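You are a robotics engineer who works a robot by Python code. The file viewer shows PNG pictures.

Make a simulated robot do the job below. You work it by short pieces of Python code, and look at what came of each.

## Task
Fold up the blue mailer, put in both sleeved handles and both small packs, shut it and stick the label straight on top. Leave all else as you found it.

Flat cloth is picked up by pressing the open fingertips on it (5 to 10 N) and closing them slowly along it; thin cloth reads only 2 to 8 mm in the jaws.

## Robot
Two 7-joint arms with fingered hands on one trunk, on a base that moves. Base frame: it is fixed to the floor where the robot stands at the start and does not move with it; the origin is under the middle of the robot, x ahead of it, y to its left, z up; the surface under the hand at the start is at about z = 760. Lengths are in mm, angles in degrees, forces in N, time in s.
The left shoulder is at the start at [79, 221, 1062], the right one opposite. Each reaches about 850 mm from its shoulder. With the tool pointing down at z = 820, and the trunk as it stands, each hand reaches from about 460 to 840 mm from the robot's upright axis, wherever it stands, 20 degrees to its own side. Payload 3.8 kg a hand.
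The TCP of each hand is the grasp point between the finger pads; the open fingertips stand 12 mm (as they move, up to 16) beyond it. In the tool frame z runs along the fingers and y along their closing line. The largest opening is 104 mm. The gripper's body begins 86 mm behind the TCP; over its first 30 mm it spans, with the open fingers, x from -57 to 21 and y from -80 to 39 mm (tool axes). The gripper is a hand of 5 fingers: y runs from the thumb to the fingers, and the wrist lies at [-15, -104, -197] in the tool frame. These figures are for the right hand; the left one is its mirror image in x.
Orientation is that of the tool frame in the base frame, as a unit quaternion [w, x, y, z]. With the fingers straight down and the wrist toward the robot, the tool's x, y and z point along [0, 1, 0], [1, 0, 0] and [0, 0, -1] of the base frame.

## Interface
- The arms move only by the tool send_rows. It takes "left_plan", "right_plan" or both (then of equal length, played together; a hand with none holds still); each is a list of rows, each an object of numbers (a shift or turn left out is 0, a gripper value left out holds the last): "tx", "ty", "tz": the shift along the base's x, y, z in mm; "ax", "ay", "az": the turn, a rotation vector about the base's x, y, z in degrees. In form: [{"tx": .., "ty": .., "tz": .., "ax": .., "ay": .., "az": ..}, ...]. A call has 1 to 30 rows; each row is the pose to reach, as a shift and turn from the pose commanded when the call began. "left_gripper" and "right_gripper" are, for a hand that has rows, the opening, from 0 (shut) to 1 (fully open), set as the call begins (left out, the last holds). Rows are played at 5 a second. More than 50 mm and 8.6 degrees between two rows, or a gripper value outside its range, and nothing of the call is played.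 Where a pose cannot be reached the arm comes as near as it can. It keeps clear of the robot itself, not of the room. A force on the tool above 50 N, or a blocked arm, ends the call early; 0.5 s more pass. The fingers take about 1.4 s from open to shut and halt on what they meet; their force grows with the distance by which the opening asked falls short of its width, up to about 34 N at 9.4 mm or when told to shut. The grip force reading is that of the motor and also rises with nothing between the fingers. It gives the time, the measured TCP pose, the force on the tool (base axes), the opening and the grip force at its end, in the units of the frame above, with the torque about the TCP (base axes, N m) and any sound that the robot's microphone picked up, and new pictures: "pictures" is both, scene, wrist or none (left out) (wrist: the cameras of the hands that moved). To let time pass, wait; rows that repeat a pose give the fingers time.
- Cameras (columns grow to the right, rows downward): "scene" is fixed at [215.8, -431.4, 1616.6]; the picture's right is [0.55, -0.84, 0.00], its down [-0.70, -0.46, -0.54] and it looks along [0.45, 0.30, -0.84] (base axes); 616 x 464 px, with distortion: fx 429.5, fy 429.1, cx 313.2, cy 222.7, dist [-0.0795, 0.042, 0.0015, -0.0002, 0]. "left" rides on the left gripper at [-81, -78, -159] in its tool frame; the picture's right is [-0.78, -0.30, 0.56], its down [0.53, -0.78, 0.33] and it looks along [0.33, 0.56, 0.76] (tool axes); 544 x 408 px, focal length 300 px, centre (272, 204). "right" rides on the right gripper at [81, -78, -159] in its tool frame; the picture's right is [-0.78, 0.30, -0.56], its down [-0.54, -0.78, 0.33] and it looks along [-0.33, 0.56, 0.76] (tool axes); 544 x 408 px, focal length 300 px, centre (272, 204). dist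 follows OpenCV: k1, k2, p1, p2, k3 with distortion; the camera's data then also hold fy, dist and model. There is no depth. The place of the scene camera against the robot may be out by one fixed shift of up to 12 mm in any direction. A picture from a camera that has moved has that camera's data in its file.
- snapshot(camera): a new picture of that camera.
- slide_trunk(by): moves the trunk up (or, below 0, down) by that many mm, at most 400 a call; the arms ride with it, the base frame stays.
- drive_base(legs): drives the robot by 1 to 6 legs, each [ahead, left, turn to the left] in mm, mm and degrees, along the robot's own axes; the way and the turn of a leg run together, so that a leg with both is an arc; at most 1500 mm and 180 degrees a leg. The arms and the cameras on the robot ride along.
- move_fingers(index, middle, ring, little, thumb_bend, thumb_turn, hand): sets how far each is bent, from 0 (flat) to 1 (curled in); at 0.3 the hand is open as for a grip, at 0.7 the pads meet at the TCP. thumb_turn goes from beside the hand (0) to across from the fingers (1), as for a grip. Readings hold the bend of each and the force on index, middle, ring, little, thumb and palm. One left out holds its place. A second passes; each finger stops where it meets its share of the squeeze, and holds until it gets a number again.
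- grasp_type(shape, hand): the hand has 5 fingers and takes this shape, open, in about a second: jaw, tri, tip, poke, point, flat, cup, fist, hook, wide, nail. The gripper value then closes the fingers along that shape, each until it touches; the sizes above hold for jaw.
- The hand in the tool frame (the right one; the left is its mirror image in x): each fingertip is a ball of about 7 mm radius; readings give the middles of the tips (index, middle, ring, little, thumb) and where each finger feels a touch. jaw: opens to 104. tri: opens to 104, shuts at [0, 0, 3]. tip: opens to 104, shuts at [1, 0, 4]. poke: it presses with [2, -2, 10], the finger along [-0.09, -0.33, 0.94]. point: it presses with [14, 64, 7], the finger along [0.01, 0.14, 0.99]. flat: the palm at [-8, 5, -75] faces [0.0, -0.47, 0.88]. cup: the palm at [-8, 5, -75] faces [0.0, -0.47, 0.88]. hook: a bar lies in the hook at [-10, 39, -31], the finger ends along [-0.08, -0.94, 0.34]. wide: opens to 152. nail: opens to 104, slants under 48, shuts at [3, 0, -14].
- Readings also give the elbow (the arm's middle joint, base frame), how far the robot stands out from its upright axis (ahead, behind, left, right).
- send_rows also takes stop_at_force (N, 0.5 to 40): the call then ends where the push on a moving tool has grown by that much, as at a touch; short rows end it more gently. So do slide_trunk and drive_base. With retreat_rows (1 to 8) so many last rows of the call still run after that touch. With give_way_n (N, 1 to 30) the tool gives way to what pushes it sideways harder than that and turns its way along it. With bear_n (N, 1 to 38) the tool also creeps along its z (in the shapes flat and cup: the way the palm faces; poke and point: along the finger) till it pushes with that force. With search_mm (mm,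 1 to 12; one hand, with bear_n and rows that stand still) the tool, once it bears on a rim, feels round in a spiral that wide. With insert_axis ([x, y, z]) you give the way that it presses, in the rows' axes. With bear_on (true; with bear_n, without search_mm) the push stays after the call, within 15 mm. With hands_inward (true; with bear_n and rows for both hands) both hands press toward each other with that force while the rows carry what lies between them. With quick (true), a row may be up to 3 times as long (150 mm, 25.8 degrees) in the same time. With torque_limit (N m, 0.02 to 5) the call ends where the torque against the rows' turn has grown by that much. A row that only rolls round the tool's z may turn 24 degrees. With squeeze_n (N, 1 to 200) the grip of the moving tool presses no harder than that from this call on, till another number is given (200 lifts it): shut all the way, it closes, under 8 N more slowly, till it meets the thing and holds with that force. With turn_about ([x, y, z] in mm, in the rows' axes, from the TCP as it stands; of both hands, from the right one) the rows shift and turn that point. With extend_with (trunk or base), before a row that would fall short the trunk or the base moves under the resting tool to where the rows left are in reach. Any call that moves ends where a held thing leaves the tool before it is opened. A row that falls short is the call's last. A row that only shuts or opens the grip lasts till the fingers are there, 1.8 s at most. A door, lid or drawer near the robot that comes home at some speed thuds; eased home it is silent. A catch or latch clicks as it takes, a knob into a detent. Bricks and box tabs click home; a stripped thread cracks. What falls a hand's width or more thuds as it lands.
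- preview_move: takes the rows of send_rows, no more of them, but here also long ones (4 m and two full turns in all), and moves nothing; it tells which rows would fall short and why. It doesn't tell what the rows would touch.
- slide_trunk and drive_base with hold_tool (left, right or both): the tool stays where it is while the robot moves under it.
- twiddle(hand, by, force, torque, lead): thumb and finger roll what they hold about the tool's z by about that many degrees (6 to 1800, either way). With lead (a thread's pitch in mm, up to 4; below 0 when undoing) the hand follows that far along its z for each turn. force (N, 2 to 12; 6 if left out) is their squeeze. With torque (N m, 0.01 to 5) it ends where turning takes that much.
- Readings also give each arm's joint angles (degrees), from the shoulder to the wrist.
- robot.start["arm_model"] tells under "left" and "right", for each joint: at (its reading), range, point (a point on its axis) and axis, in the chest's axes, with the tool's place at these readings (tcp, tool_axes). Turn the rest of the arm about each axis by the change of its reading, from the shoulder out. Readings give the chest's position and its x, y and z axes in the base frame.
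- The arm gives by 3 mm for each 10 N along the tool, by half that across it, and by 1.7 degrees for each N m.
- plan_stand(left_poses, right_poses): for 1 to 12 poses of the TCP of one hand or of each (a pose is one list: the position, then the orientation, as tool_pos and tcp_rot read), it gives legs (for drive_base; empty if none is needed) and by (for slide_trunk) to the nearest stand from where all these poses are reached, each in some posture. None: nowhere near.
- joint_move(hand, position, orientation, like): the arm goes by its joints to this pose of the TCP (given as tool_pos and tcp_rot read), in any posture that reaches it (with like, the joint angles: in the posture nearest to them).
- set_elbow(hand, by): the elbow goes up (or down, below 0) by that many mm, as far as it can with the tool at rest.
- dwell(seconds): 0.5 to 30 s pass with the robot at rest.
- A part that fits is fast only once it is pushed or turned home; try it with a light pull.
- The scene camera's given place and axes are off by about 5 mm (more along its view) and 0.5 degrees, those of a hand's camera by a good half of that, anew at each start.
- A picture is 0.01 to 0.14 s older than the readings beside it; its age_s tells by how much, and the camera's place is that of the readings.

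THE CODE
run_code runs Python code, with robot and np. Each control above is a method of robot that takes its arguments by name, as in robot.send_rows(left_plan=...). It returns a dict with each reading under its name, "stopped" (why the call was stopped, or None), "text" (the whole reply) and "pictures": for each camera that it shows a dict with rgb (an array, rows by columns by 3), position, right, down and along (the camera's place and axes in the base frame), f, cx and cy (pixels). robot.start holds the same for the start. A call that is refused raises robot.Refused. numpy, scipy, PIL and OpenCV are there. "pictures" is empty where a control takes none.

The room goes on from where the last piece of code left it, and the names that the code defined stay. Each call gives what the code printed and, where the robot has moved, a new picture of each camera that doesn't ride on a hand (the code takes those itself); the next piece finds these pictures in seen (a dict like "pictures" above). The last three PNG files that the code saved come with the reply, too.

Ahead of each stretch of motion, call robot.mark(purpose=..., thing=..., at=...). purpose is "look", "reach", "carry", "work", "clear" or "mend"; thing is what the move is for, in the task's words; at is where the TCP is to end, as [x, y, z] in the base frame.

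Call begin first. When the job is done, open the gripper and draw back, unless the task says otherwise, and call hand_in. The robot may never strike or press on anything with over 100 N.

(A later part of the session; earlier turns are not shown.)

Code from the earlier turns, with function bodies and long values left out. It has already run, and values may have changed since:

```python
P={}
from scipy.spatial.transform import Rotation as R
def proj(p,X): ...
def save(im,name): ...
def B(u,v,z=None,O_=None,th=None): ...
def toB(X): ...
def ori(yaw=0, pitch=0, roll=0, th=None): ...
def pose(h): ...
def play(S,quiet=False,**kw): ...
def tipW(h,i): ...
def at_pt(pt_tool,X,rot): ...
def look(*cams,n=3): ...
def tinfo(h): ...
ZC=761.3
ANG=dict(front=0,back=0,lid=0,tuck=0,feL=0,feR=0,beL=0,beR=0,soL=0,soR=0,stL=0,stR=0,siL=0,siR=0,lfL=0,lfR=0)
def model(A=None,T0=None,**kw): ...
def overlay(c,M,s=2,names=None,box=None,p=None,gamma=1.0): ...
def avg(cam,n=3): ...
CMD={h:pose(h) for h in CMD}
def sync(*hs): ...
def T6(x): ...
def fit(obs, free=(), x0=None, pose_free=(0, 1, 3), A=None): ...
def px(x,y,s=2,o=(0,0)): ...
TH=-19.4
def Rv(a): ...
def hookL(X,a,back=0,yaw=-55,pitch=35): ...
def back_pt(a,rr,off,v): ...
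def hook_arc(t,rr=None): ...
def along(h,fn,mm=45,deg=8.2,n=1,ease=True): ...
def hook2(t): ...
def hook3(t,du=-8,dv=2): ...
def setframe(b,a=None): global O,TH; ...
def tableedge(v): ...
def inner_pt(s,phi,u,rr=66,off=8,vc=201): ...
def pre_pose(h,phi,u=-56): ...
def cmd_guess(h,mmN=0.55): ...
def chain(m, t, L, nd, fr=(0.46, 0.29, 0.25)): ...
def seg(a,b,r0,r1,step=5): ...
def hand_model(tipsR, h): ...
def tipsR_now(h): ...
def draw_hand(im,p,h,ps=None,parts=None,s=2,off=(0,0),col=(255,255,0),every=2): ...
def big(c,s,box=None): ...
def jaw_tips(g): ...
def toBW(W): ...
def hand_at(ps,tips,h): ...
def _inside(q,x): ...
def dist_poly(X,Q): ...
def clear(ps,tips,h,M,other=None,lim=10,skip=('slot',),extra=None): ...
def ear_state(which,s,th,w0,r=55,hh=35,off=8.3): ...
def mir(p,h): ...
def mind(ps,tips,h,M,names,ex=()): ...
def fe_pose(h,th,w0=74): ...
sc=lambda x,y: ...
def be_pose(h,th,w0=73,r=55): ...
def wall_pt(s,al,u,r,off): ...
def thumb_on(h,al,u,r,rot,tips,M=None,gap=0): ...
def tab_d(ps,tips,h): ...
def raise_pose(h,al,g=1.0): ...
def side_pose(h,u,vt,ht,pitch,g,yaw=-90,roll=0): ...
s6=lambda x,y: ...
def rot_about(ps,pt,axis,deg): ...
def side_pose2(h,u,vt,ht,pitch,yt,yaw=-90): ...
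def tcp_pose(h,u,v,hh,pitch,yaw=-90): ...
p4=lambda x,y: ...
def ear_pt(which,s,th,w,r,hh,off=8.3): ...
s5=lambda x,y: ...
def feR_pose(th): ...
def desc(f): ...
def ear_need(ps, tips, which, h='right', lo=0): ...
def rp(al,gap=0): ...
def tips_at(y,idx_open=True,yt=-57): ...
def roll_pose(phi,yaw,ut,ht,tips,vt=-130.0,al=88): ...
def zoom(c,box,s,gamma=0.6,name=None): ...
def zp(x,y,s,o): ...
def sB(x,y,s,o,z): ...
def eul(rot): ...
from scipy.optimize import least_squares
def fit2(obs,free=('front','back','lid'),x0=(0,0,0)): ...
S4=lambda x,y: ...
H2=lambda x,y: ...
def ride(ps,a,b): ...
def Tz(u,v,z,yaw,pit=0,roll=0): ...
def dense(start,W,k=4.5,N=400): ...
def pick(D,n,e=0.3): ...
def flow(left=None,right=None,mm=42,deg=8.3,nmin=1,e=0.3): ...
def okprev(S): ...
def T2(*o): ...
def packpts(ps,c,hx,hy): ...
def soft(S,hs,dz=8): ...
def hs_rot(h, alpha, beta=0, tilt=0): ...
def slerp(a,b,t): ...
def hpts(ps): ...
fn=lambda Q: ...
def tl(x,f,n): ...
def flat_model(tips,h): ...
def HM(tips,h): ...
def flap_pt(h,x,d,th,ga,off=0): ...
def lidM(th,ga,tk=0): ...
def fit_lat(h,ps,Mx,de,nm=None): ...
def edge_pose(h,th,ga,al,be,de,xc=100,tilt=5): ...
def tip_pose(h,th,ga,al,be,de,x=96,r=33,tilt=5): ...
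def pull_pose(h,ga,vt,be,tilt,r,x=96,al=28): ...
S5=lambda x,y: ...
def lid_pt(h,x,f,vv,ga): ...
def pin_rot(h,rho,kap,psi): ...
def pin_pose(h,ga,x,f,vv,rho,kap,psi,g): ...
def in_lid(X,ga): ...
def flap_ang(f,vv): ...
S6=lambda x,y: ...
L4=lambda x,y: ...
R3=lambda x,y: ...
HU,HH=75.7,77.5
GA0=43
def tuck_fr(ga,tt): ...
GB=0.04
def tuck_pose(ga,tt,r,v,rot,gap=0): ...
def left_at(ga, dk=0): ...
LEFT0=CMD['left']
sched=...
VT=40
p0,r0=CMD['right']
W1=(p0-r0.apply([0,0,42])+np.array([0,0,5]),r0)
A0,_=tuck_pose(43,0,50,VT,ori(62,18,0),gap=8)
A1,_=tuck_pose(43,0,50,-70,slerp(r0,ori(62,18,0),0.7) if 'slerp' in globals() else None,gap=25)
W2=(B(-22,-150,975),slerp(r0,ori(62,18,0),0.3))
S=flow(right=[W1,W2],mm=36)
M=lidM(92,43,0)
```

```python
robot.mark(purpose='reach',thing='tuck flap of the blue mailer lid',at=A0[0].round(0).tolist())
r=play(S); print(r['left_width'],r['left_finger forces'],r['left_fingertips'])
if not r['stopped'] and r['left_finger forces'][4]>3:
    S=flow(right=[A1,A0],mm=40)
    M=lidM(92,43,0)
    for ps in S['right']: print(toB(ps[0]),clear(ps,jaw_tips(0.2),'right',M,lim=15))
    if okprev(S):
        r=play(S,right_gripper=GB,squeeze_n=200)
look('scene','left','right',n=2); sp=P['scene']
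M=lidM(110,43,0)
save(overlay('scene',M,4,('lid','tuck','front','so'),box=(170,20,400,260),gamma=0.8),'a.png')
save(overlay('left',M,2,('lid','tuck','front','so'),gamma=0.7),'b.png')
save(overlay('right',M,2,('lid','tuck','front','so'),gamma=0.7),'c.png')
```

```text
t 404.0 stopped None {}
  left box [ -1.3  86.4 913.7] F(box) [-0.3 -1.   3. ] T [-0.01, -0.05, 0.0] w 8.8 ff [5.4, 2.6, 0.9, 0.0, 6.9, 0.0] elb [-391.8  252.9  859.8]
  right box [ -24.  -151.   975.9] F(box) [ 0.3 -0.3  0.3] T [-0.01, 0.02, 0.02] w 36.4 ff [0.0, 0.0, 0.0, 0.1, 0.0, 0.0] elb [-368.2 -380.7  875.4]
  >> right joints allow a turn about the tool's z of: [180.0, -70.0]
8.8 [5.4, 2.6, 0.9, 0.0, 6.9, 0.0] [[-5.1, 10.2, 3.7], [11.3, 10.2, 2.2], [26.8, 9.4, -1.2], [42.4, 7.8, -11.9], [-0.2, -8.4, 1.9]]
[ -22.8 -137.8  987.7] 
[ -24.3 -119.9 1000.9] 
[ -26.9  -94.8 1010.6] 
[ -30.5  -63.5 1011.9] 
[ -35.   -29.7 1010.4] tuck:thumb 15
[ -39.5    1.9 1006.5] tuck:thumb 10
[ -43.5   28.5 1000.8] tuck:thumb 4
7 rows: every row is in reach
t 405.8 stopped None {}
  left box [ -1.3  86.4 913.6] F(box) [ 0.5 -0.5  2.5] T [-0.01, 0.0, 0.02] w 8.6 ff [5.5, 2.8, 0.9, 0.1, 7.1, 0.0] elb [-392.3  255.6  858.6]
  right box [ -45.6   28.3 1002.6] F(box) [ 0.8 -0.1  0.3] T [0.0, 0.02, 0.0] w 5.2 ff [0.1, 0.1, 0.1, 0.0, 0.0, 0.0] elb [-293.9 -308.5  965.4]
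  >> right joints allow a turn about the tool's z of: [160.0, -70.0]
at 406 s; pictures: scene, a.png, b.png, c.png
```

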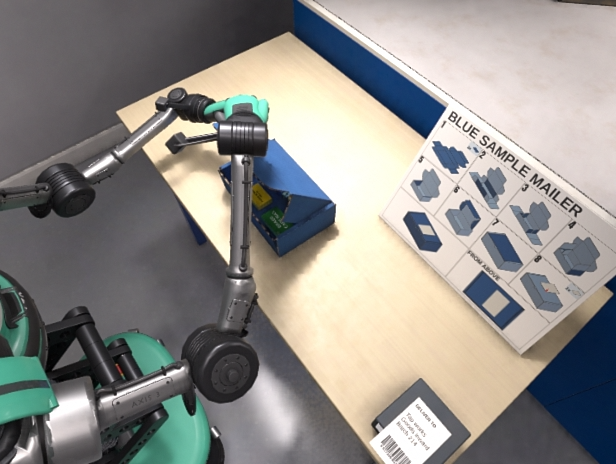

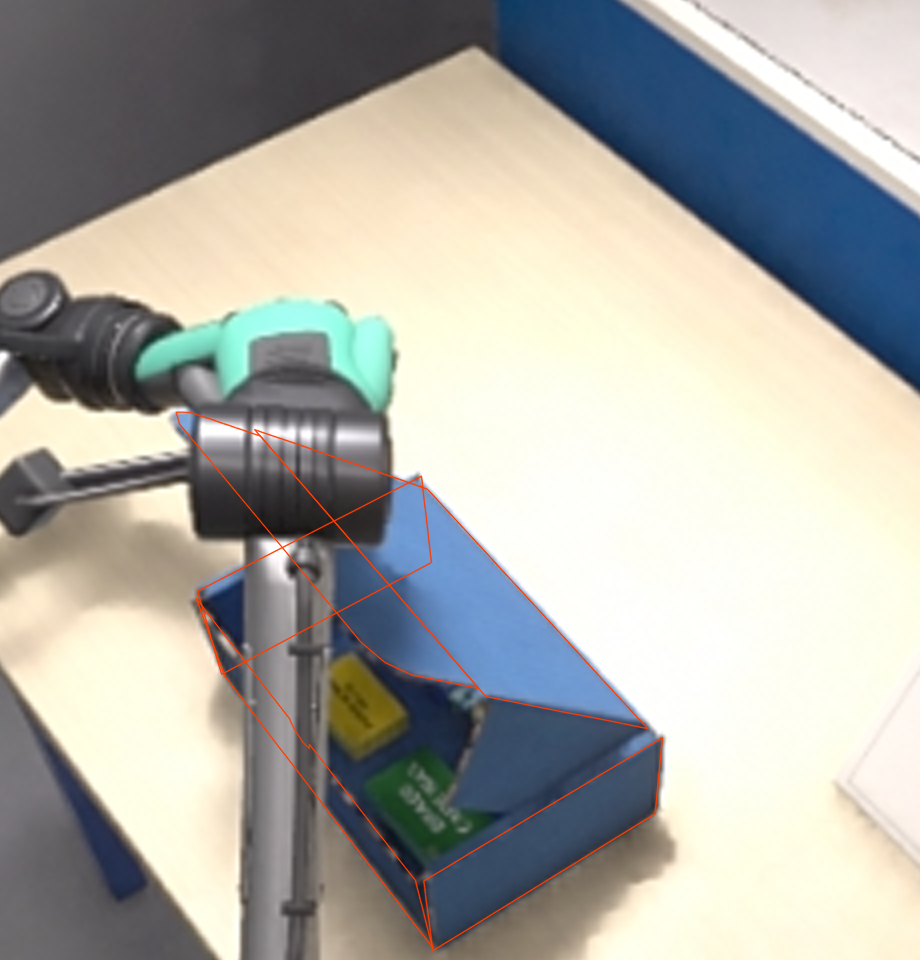

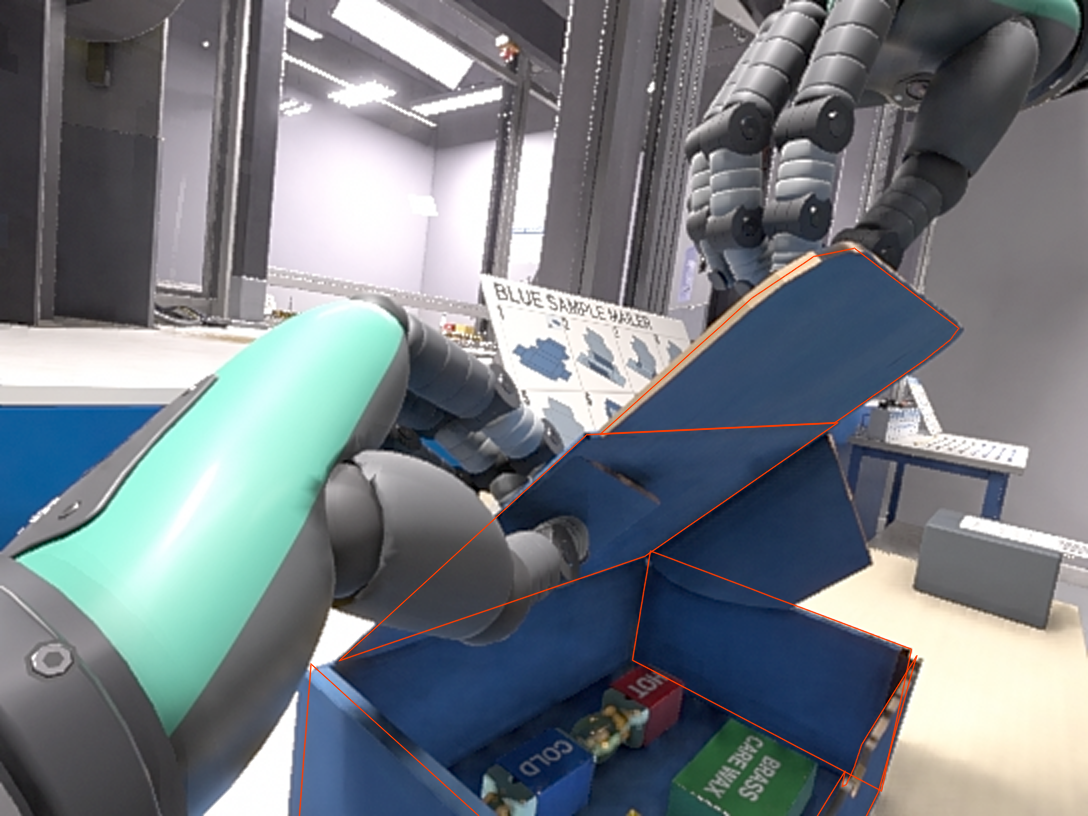

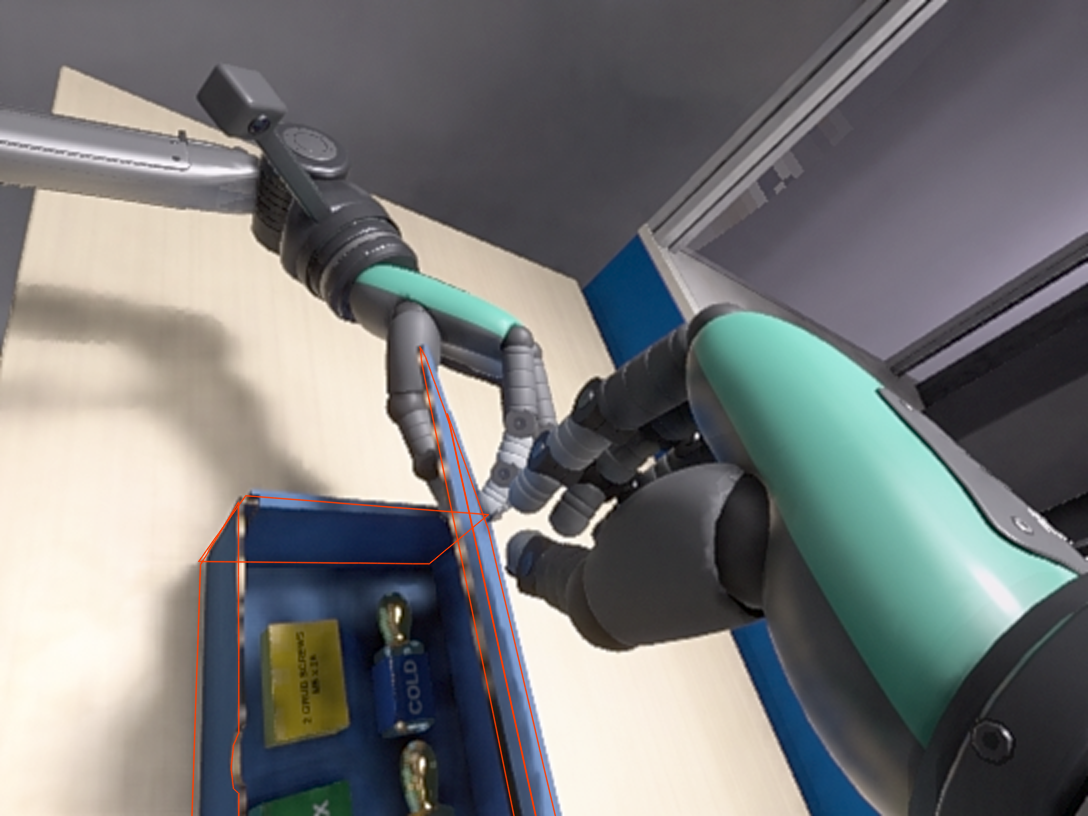

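```python
PLAB=dict(left=P['left'],scene=P['scene'])
sched=[(43,0,50,(62,18,0)),(43,20,48,(52,22,0)),(43,40,46,(41,28,0)),(43,60,44,(30,36,0)),(43,80,43,(20,45,0)),(43,104,42,(13,52,0))]
Wt=[tuck_pose(ga,tt,r_,VT,ori(*o))[0] for ga,tt,r_,o in sched]
S=flow(right=Wt,mm=14,deg=5.5)
oth=hand_at(LEFT0,jaw_tips(0.08),'left')
for ps in S['right'][::3]: print(toB(ps[0]),clear(ps,jaw_tips(GB),'right',{k:v for k,v in lidM(110,43,0).items() if k!='tuck'},oth,lim=20))
if okprev(S):
    robot.mark(purpose='work',thing='tuck flap of the blue mailer lid',at=Wt[-1][0].round(0).tolist())
    r=play(S); tinfo('right')
look('scene','left','right',n=2); sp=P['scene']
M=lidM(110,43,104)
save(overlay('scene',M,4,('lid','tuck','front','so'),box=(170,20,400,260),gamma=0.8),'a.png')
save(overlay('left',M,2,('lid','tuck','front','so'),gamma=0.7),'b.png')
save(overlay('right',M,2,('lid','tuck','front','so'),gamma=0.7),'c.png')
```

```text
[-53.8  28.5 991.9] 
[-66.   28.6 981.6] 
[-76.2  29.5 962.5] 
[-77.4  30.6 940.7] 
[-70.1  31.9 920.2] lid:ring 19
14 rows: every row is in reach
t 409.1 stopped None {}
  left box [ -0.1  87.3 913.5] F(box) [ 1.4  2.3 -6.5] T [-0.03, 0.0, 0.01] w 6.0 ff [3.4, 2.0, 0.7, 0.0, 9.1, 0.0] elb [-392.7  254.2  862.4]
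  right box [-68.6  31.6 917.7] F(box) [-3.1  0.3  4.9] T [-0.12, -0.01, -0.06] w 5.4 ff [0.0, 0.9, 3.0, 0.0, 1.7, 0.0] elb [-402.9 -306.9  818.9]
  >> right joints allow a turn about the tool's z of: [50.0, -290.0]
    right index tip [-61.4  39.7 922.7] tool [6.3 9.4 3.9] touch None
    right middle tip [-56.9  22.8 921.8] tool [-11.2   9.    4.9] touch (array([-52.6,  20.2, 916.5]), 'rel', array([ 4.2, -2.6, -5.3]))
    right ring tip [-56.2   5.5 925.6] tool [-28.2  10.    0. ] touch (array([-49.7,   4.2, 920.2]), 'rel', array([ 6.4, -1.4, -5.4]))
    right thumb tip [-73.4  31.4 904.7] tool [  0.9 -13.2   4.2] touch (array([-67.4,  26.9, 896.8]), 'rel', array([ 6. , -4.4, -7.9]))
at 409 s; pictures: scene, a.png, b.png, c.png
```

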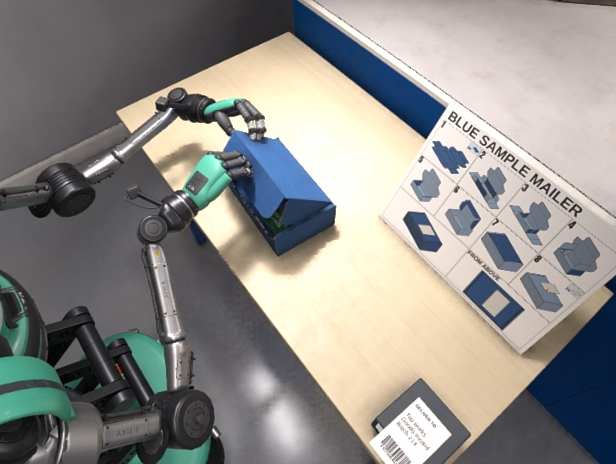

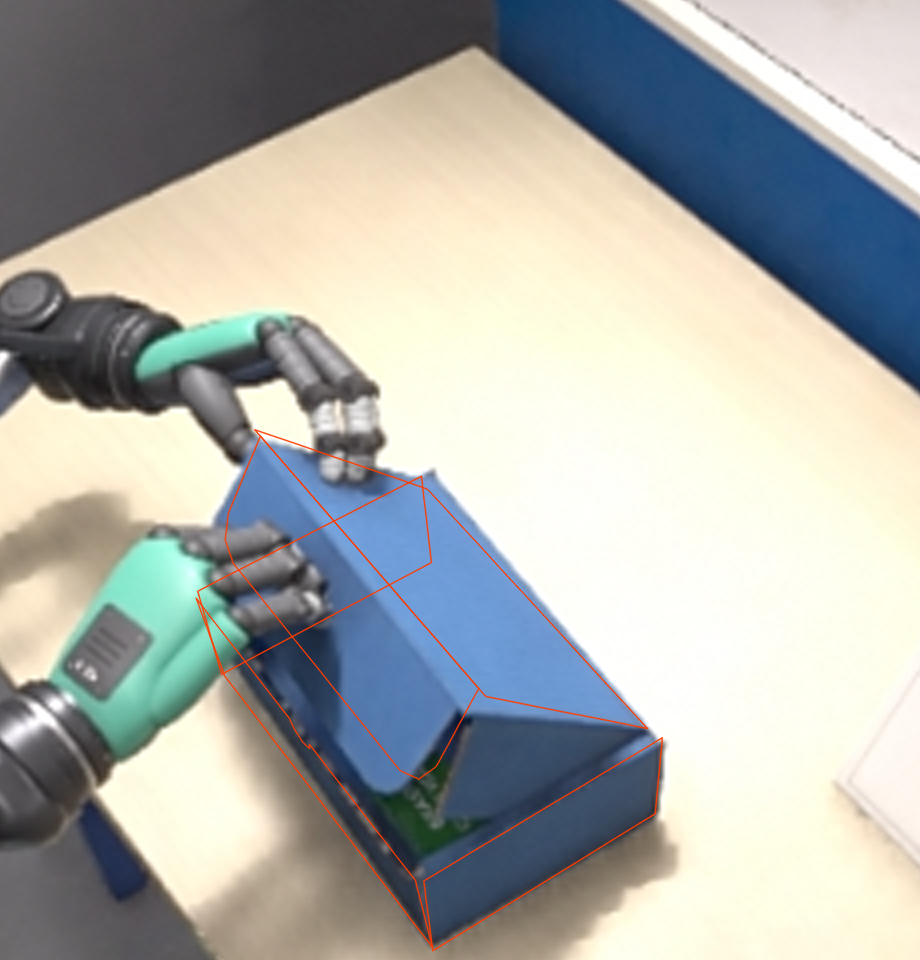

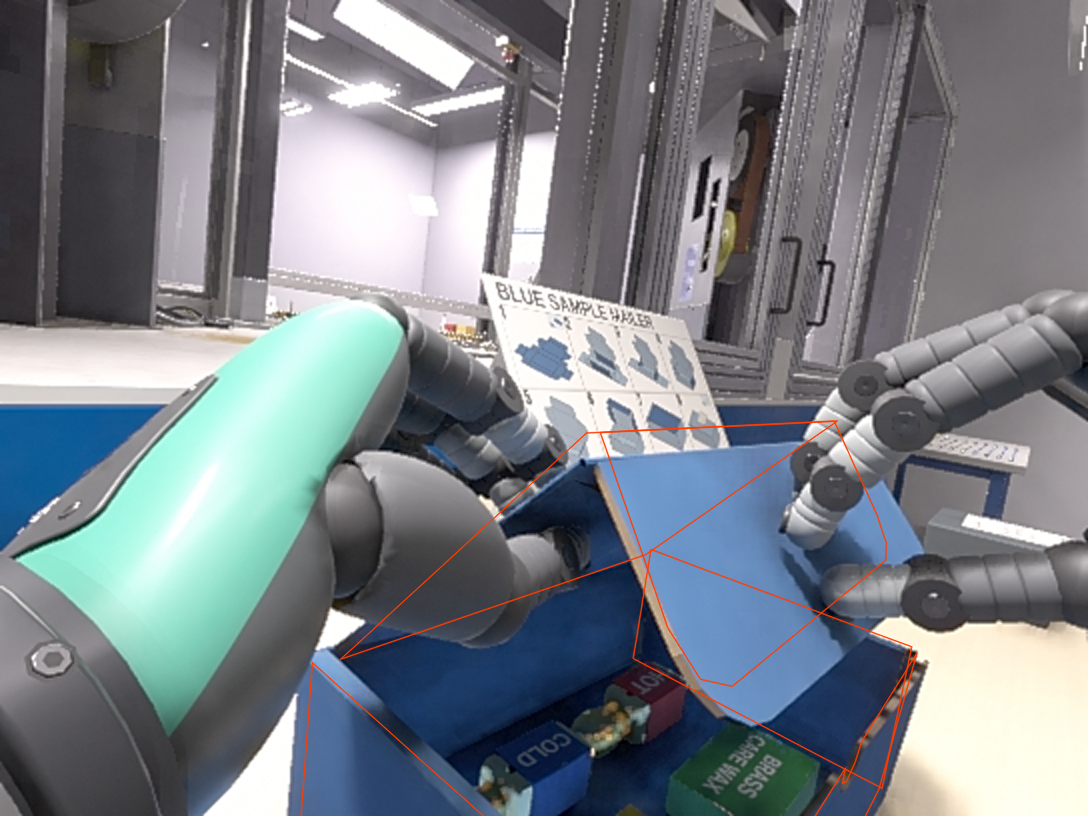

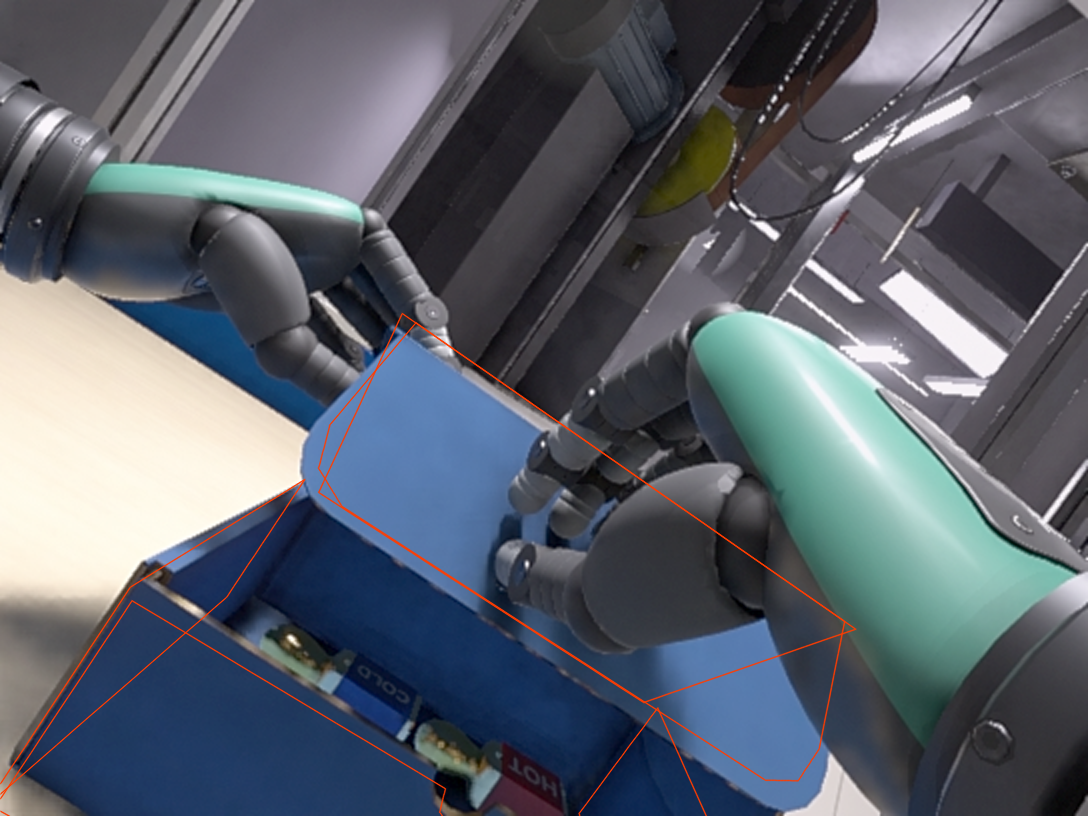

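```python
zoom('scene',(190,100,360,260),6,0.8,'a.png')
zoom('left',(130,190,490,408),3,0.6,'b.png')
zoom('right',(0,140,440,408),2,0.6,'c.png')
```

```text
at 409 s; pictures: a.png, b.png, c.png
```

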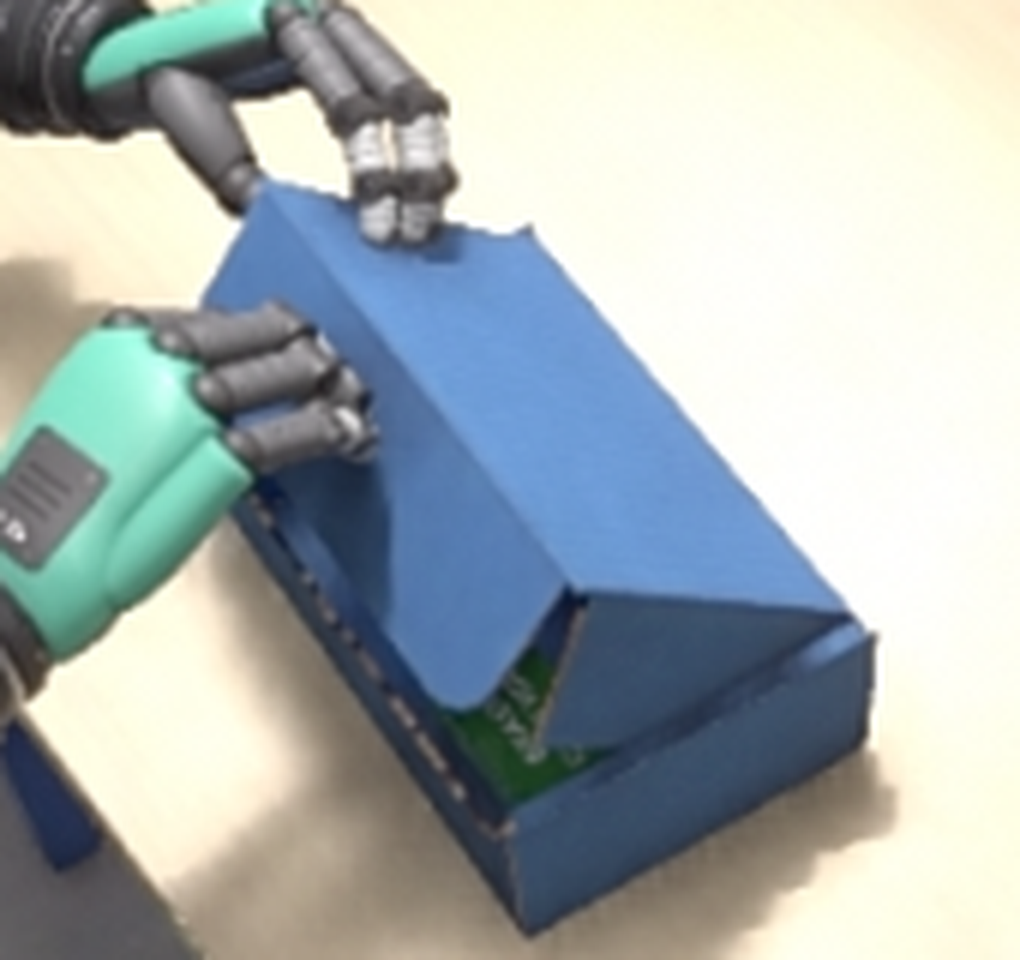

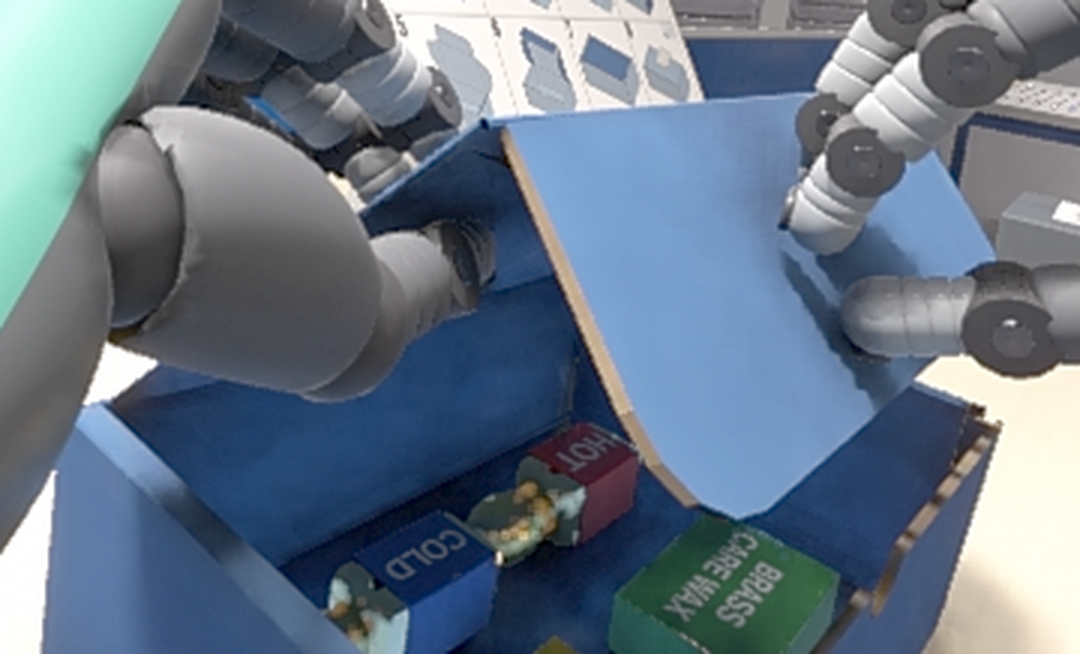

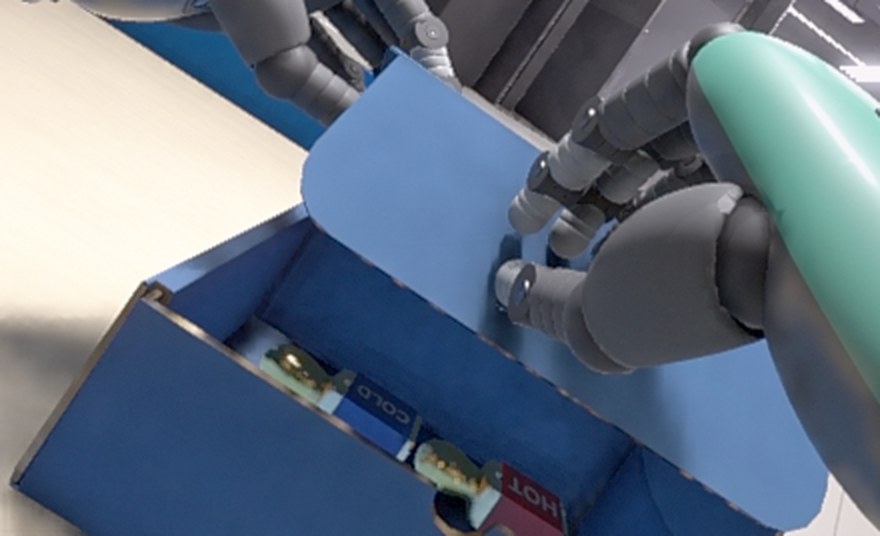

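```python
L3=lambda x,y: zp(x,y,3,(130,190)); R2=lambda x,y: zp(x,y,2,(0,140))
def fit6(obs,free,A0,x0=None,w=(0,0,0.15,0,0.3,0.3),wa=0.15):
    def f(x):
        A=dict(A0); A.update(dict(zip(free,x[6:])))
        Mx=model(A,T6(list(x[:6]))); out=[]
        for cam,n,i,uv,*off in obs:
            X=np.array(Mx[n][i],float)+(np.array(off[0]) if off else 0)
            out+=list(np.ravel(proj(P[cam],B(*X)))[:2]-np.array(uv))
        out+=[wa*(x[6+k]-A0[n]) for k,n in enumerate(free)]
        out+=list(np.array(w)*x[:6])
        return np.array(out)
    s=least_squares(f,np.r_[np.zeros(6),[A0[n] for n in free]])
    print('fit',np.round(s.x,1),'res',np.round(s.fun[:2*len(obs)].reshape(-1,2),1).tolist())
    return s.x
A0=dict(ANG,lid=46,tuck=92)
obs=[('scene','front',1,S6(510,828)),('scene','base',0,S6(530,935)),('scene','back',2,S6(530,228)),('scene','back',1,S6(877,635)),('scene','base',1,S6(866,738)),
     ('scene','lid',1,S6(578,592)),('scene','lid',2,S6(268,180)),('left','lid',2,L3(484,124)),('right','lid',2,R2(394,48)),
     ('left','front',1,L3(995,425)),('right','front',7,R2(148,297)),('right','base',3,R2(15,484)),
     ('left','tuck',4,L3(740,515)),('scene','tuck',3,S6(443,706)),('right','tuck',3,R2(782,530))]
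x=fit6(obs,('front','back','lid','tuck'),A0)
Mx=model(dict(A0,**dict(zip(('front','back','lid','tuck'),x[6:]))),T6(list(x[:6])))
print(Mx['tuck'].round(0)); print(Mx['base'].round(1)); print(Mx['front'][[1,7]].round(1),Mx['back'][[1,2]].round(1))
save(overlay('left',Mx,2,('lid','tuck','front','so'),gamma=0.7),'b.png')
save(overlay('right',Mx,2,('lid','tuck','front','so'),gamma=0.7),'c.png')
save(overlay('scene',Mx,4,('lid','tuck','front','so'),box=(170,80,400,260),gamma=0.8),'a.png')
```

```text
fit [ 6.8 -1.4  2.6 -3.  -1.2 -0.1 85.9 91.3 46.7 91.7] res [[-3.1, 1.2], [-0.4, 0.2], [1.6, 0.6], [-1.6, -1.1], [0.5, 0.9], [-0.3, 0.2], [-0.9, -0.4], [-0.4, -1.0], [-2.6, -0.0], [-1.6, -4.3], [-1.6, 1.1], [1.1, 1.2], [0.7, -4.1], [-1.7, -1.5], [-3.5, 4.1]]
[[ -38. -104.  941.]
 [ -70. -103.  901.]
 [ -79.  -96.  890.]
 [ -82.  -83.  886.]
 [ -73.   89.  886.]
 [ -68.  102.  890.]
 [ -59.  107.  901.]
 [ -27.  105.  941.]]
[[ -76.3 -117.3  762.4]
 [  77.5 -125.2  765.5]
 [  89.9  114.4  765.5]
 [ -63.9  122.4  762.4]]
[[ -83.2 -114.9  839.5]
 [ -71.   120.8  839.5]] [[  74.3 -123.1  842.9]
 [  86.5  112.6  842.9]]
at 409 s; pictures: b.png, c.png, a.png
```

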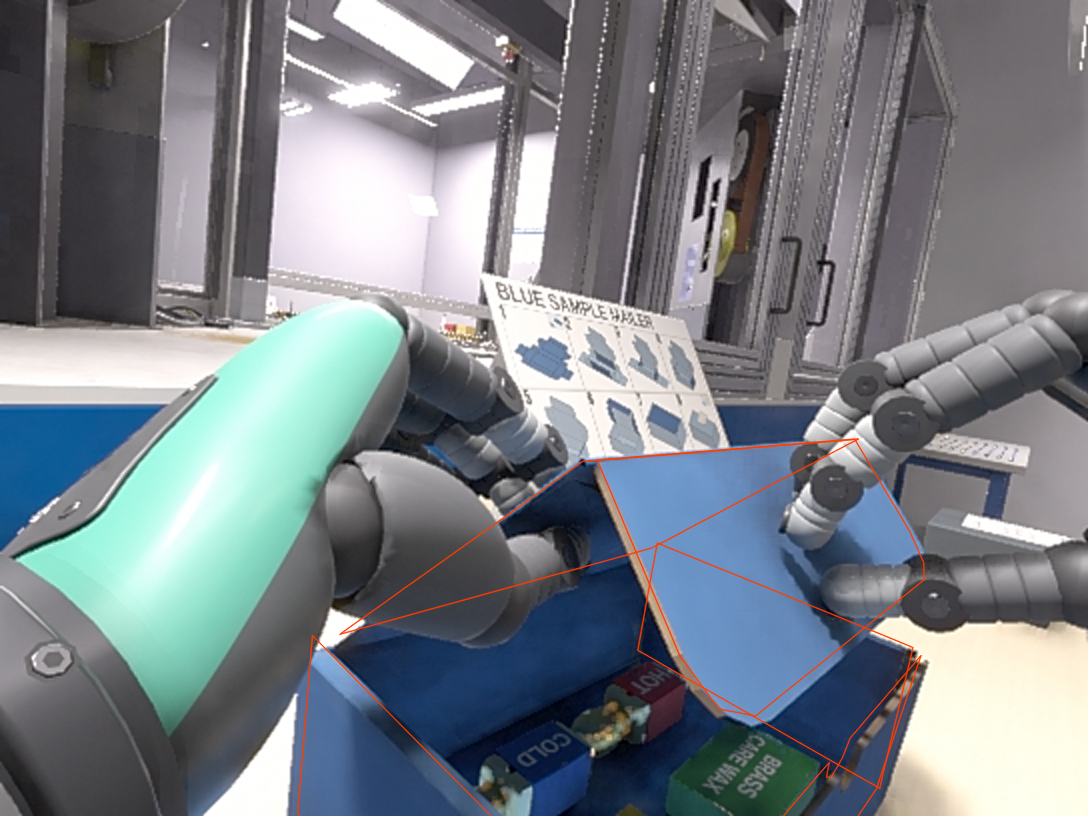

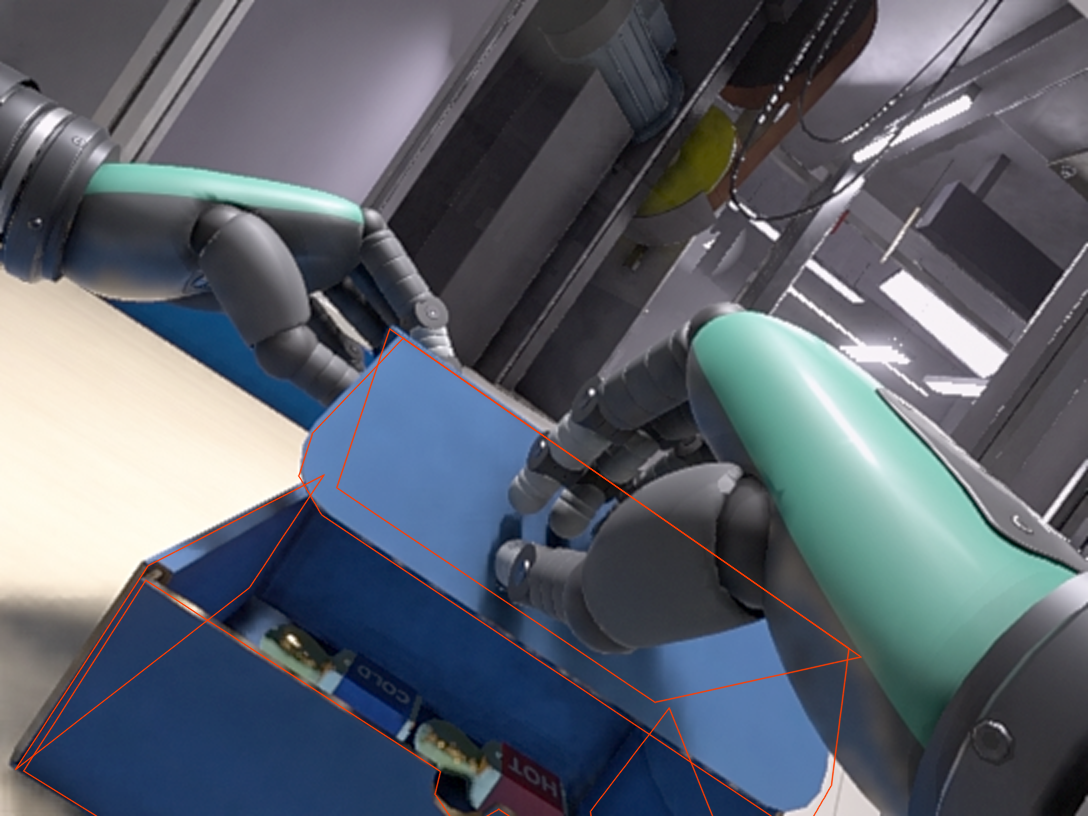

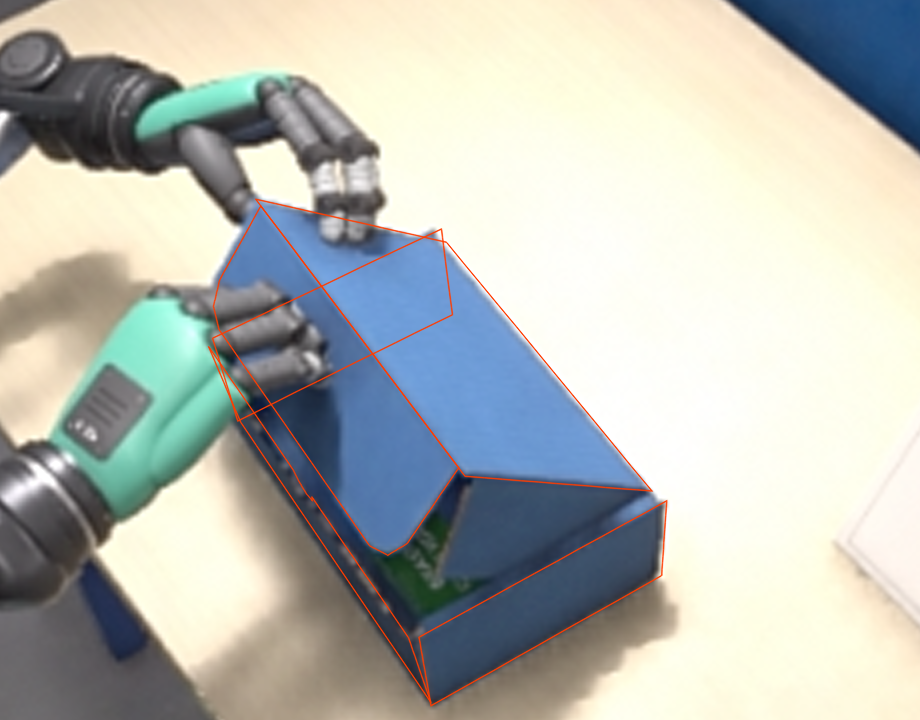

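```python
x=fit6(obs,('front','back','lid','tuck'),A0,w=(0,0,5,0,9,9))
setframe([x[0],x[1],0,x[3]],dict(front=x[6],back=x[7]))
GA0=x[8]+x[7]-90; TT0=x[9]; HU=77+77.5*np.cos(np.radians(x[7])); print(GA0,TT0,HU)
LEFT0=CMD['left']
def tuck_gap(ps,ga,tt,tips):
    C,d,n=tuck_fr(ga,tt); Hd=hand_at(ps,tips,'right'); out={}
    for k,A in Hd.items():
        rr=(A[:,:3]-C)@d; hh=(A[:,:3]-C)@n-A[:,3]-0.8; i=hh.argmin()
        if hh[i]<8: out[k]=(round(rr[i]),round(hh[i],1))
    return out
print('meas',tuck_gap(pose('right'),GA0,TT0,tipsR_now('right')))
print('cmd',tuck_gap(CMD['right'],GA0,TT0,jaw_tips(GB)), toB(CMD['right'][0]),eul(CMD['right'][1]))
print('left tips in lid',[in_lid(tipW('left',i),GA0).round(0).tolist() for i in range(5)])
for ga in (57,62,66,68,70):
    M=lidM(110,ga,104); M.pop('lid');M.pop('lfL')
    ps=left_at(ga); print(ga,toB(ps[0]),clear(ps,jaw_tips(0.08),'left',M,lim=20))
```

```text
fit [ 7.4 -1.3  0.2 -2.9 -0.   0.1 84.8 94.8 42.5 92.9] res [[-2.8, 1.3], [-0.2, 0.2], [0.7, 2.2], [-2.7, 0.5], [0.6, 1.6], [0.1, 0.2], [-0.6, -0.4], [-1.4, -0.5], [-2.6, 0.5], [-2.5, -3.6], [-1.8, 1.7], [1.0, 1.5], [0.8, -4.3], [-1.6, -1.5], [-3.7, 4.1]]
frame [671.5 -41. ] -23.81
47.2301022944024 92.86761539557213 70.55040530869117
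meas {'index': (34, np.float64(4.9)), 'middle': (31, np.float64(0.1)), 'ring': (27, np.float64(1.3)), 'thumb': (55, np.float64(2.0))}
cmd {'index': (35, np.float64(0.4)), 'middle': (32, np.float64(-3.2)), 'ring': (28, np.float64(-2.6)), 'little': (24, np.float64(6.3)), 'thumb': (53, np.float64(-1.0))} [-74.8  29.7 914.4] yaw 15.9 pitch 52.0 xz -0.0
left tips in lid [[116.0, -5.0, 83.0], [100.0, -6.0, 87.0], [85.0, -6.0, 96.0], [74.0, -8.0, 110.0], [111.0, 12.0, 87.0]]
57 [-23.6  85.6 898.9] tuck:thumb 12
62 [-28.5  85.6 890.4] tuck:thumb 12
66 [-31.8  85.6 883.4] tuck:thumb 12 soL:thumb 18 stL:thumb 18 siL:thumb 19
68 [-33.3  85.6 879.8] tuck:thumb 12 feL:thumb 17 soL:thumb 13 stL:thumb 13 siL:thumb 15
70 [-34.7  85.6 876.2] tuck:thumb 12 feL:thumb 13 soL:thumb 9 stL:thumb 9 siL:thumb 10
at 409 s; pictures: none, as the robot has not moved
```

```python
VT=41
sch=[(49.5,98,34,(14,60,0)),(52.5,102.5,33,(12,68,0)),(57,105,30,(10,75,0)),(62,105,27,(10,80,0)),(67,105,23,(10,84,0))]
WR=[];WL=[]
for ga,tt,r_,o in sch:
    ps,inf=tuck_pose(ga,tt,r_,VT,ori(*o),gap=-3); M=lidM(110,ga,tt); WR.append(ps); WL.append(left_at(ga))
    oth=hand_at(left_at(ga),jaw_tips(0.06),'left'); M.pop('tuck')
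    print(ga,tt,toB(ps[0]),tuck_gap(ps,ga,tt,jaw_tips(GB)),'|',clear(ps,jaw_tips(GB),'right',M,oth,lim=25),'| wrist',toB(ps[0]+ps[1].apply([-15,-104,-197])))
okprev(dict(left=WL,right=WR))
print(tableedge(0),tableedge(270))
```

```text
49.5 98 [-74.9  33.3 906. ] {'index': (34, np.float64(0.5)), 'middle': (32, np.float64(-3.0)), 'ring': (29, np.float64(-2.3)), 'little': (25, np.float64(6.7)), 'thumb': (52, np.float64(-1.0))} | lid:ring 13 | wrist [-287.3  -35.2  914.4]
52.5 102.5 [-75.2  33.7 896.5] {'index': (33, np.float64(0.2)), 'middle': (32, np.float64(-3.0)), 'ring': (29, np.float64(-2.0)), 'little': (27, np.float64(7.3)), 'thumb': (52, np.float64(-1.3))} | lid:middle 14 | wrist [-288.9  -27.1  873.9]
57 105 [-76.7  34.  886.4] {'index': (30, np.float64(-0.2)), 'middle': (29, np.float64(-3.0)), 'ring': (27, np.float64(-1.7)), 'thumb': (49, np.float64(-1.4))} | lid:middle 12 | wrist [-288.   -18.5  836.9]
62 105 [-79.7  34.1 876.2] {'index': (27, np.float64(-0.1)), 'middle': (26, np.float64(-3.0)), 'ring': (25, np.float64(-1.7)), 'little': (23, np.float64(7.9)), 'thumb': (46, np.float64(-1.4))} | front:thumb 15 lid:middle 11 | wrist [-285.9  -17.5  808. ]
67 105 [-82.   34.2 866.9] {'index': (23, np.float64(-0.0)), 'middle': (23, np.float64(-3.0)), 'ring': (21, np.float64(-1.8)), 'little': (20, np.float64(7.8)), 'thumb': (42, np.float64(-1.0))} | front:thumb 6 lid:middle 8 | wrist [-283.1  -16.4  784.1]
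5 rows: every row is in reach
-187.9664349312406 -210.73264167680944
at 409 s; pictures: scene
```

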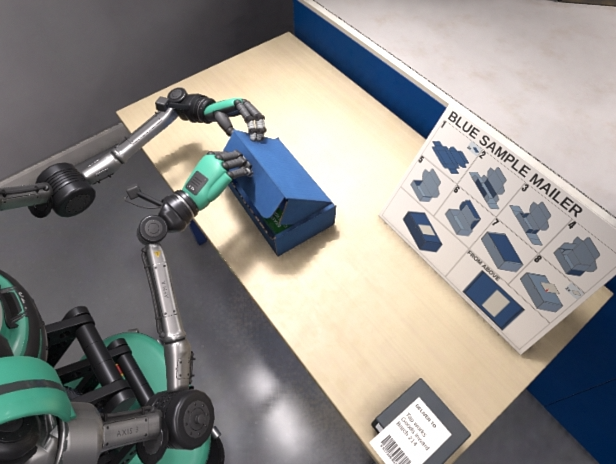

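```python
def syncpath(WL,WR,n):
    # joint piecewise-linear interpolation, n rows per leg
    S={'left':[],'right':[]}
    for h,W in (('left',WL),('right',WR)):
        prev=CMD[h]
        for w,k in zip(W,n):
            for i in range(1,k+1):
                t=i/k; S[h].append((prev[0]+(w[0]-prev[0])*t,slerp(prev[1],w[1],t)))
            prev=w
    return S
S=syncpath(WL[:3],WR[:3],[2,2,2])
robot.mark(purpose='work',thing='lid of the blue mailer',at=WR[2][0].round(0).tolist())
r=play(S); tinfo('right')
look('scene','left','right',n=2); sp=P['scene']
M=lidM(110,57,105)
save(overlay('scene',M,4,('lid','tuck','front','so'),box=(170,80,400,260),gamma=0.8),'a.png')
save(overlay('left',M,2,('lid','tuck','front','so'),gamma=0.7),'b.png')
save(overlay('right',M,2,('lid','tuck','front','so'),gamma=0.7),'c.png')
```

```text
t 410.7 stopped None {}
  left box [-23.1  88.2 901. ] F(box) [ 2.7  1.4 -1.1] T [-0.06, -0.05, 0.02] w 4.0 ff [5.7, 3.6, 0.8, 0.0, 8.9, 0.0] elb [-419.  223.  851.]
  right box [-81.7  32.8 888.1] F(box) [-4.9  0.   2.1] T [-0.02, -0.03, -0.09] w 4.5 ff [0.0, 4.5, 0.0, 0.1, 0.2, 0.0] elb [-424.9 -318.7  803.6]
  >> left joints allow a turn about the tool's z of: [30.0, -180.0]
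  >> right joints allow a turn about the tool's z of: [60.0, -310.0]
    right index tip [-76.7  40.  896.2] tool [6.3 9.4 3.9] touch None
    right middle tip [-73.9  22.7 894.3] tool [-11.2   7.5   4.2] touch (array([-67.1,  19.5, 891. ]), 'rel', array([ 6.8, -3.2, -3.3]))
    right thumb tip [-81.6  33.  877.8] tool [ 0.2 -9.9  2.7] touch None
at 411 s; pictures: scene, a.png, b.png, c.png
```

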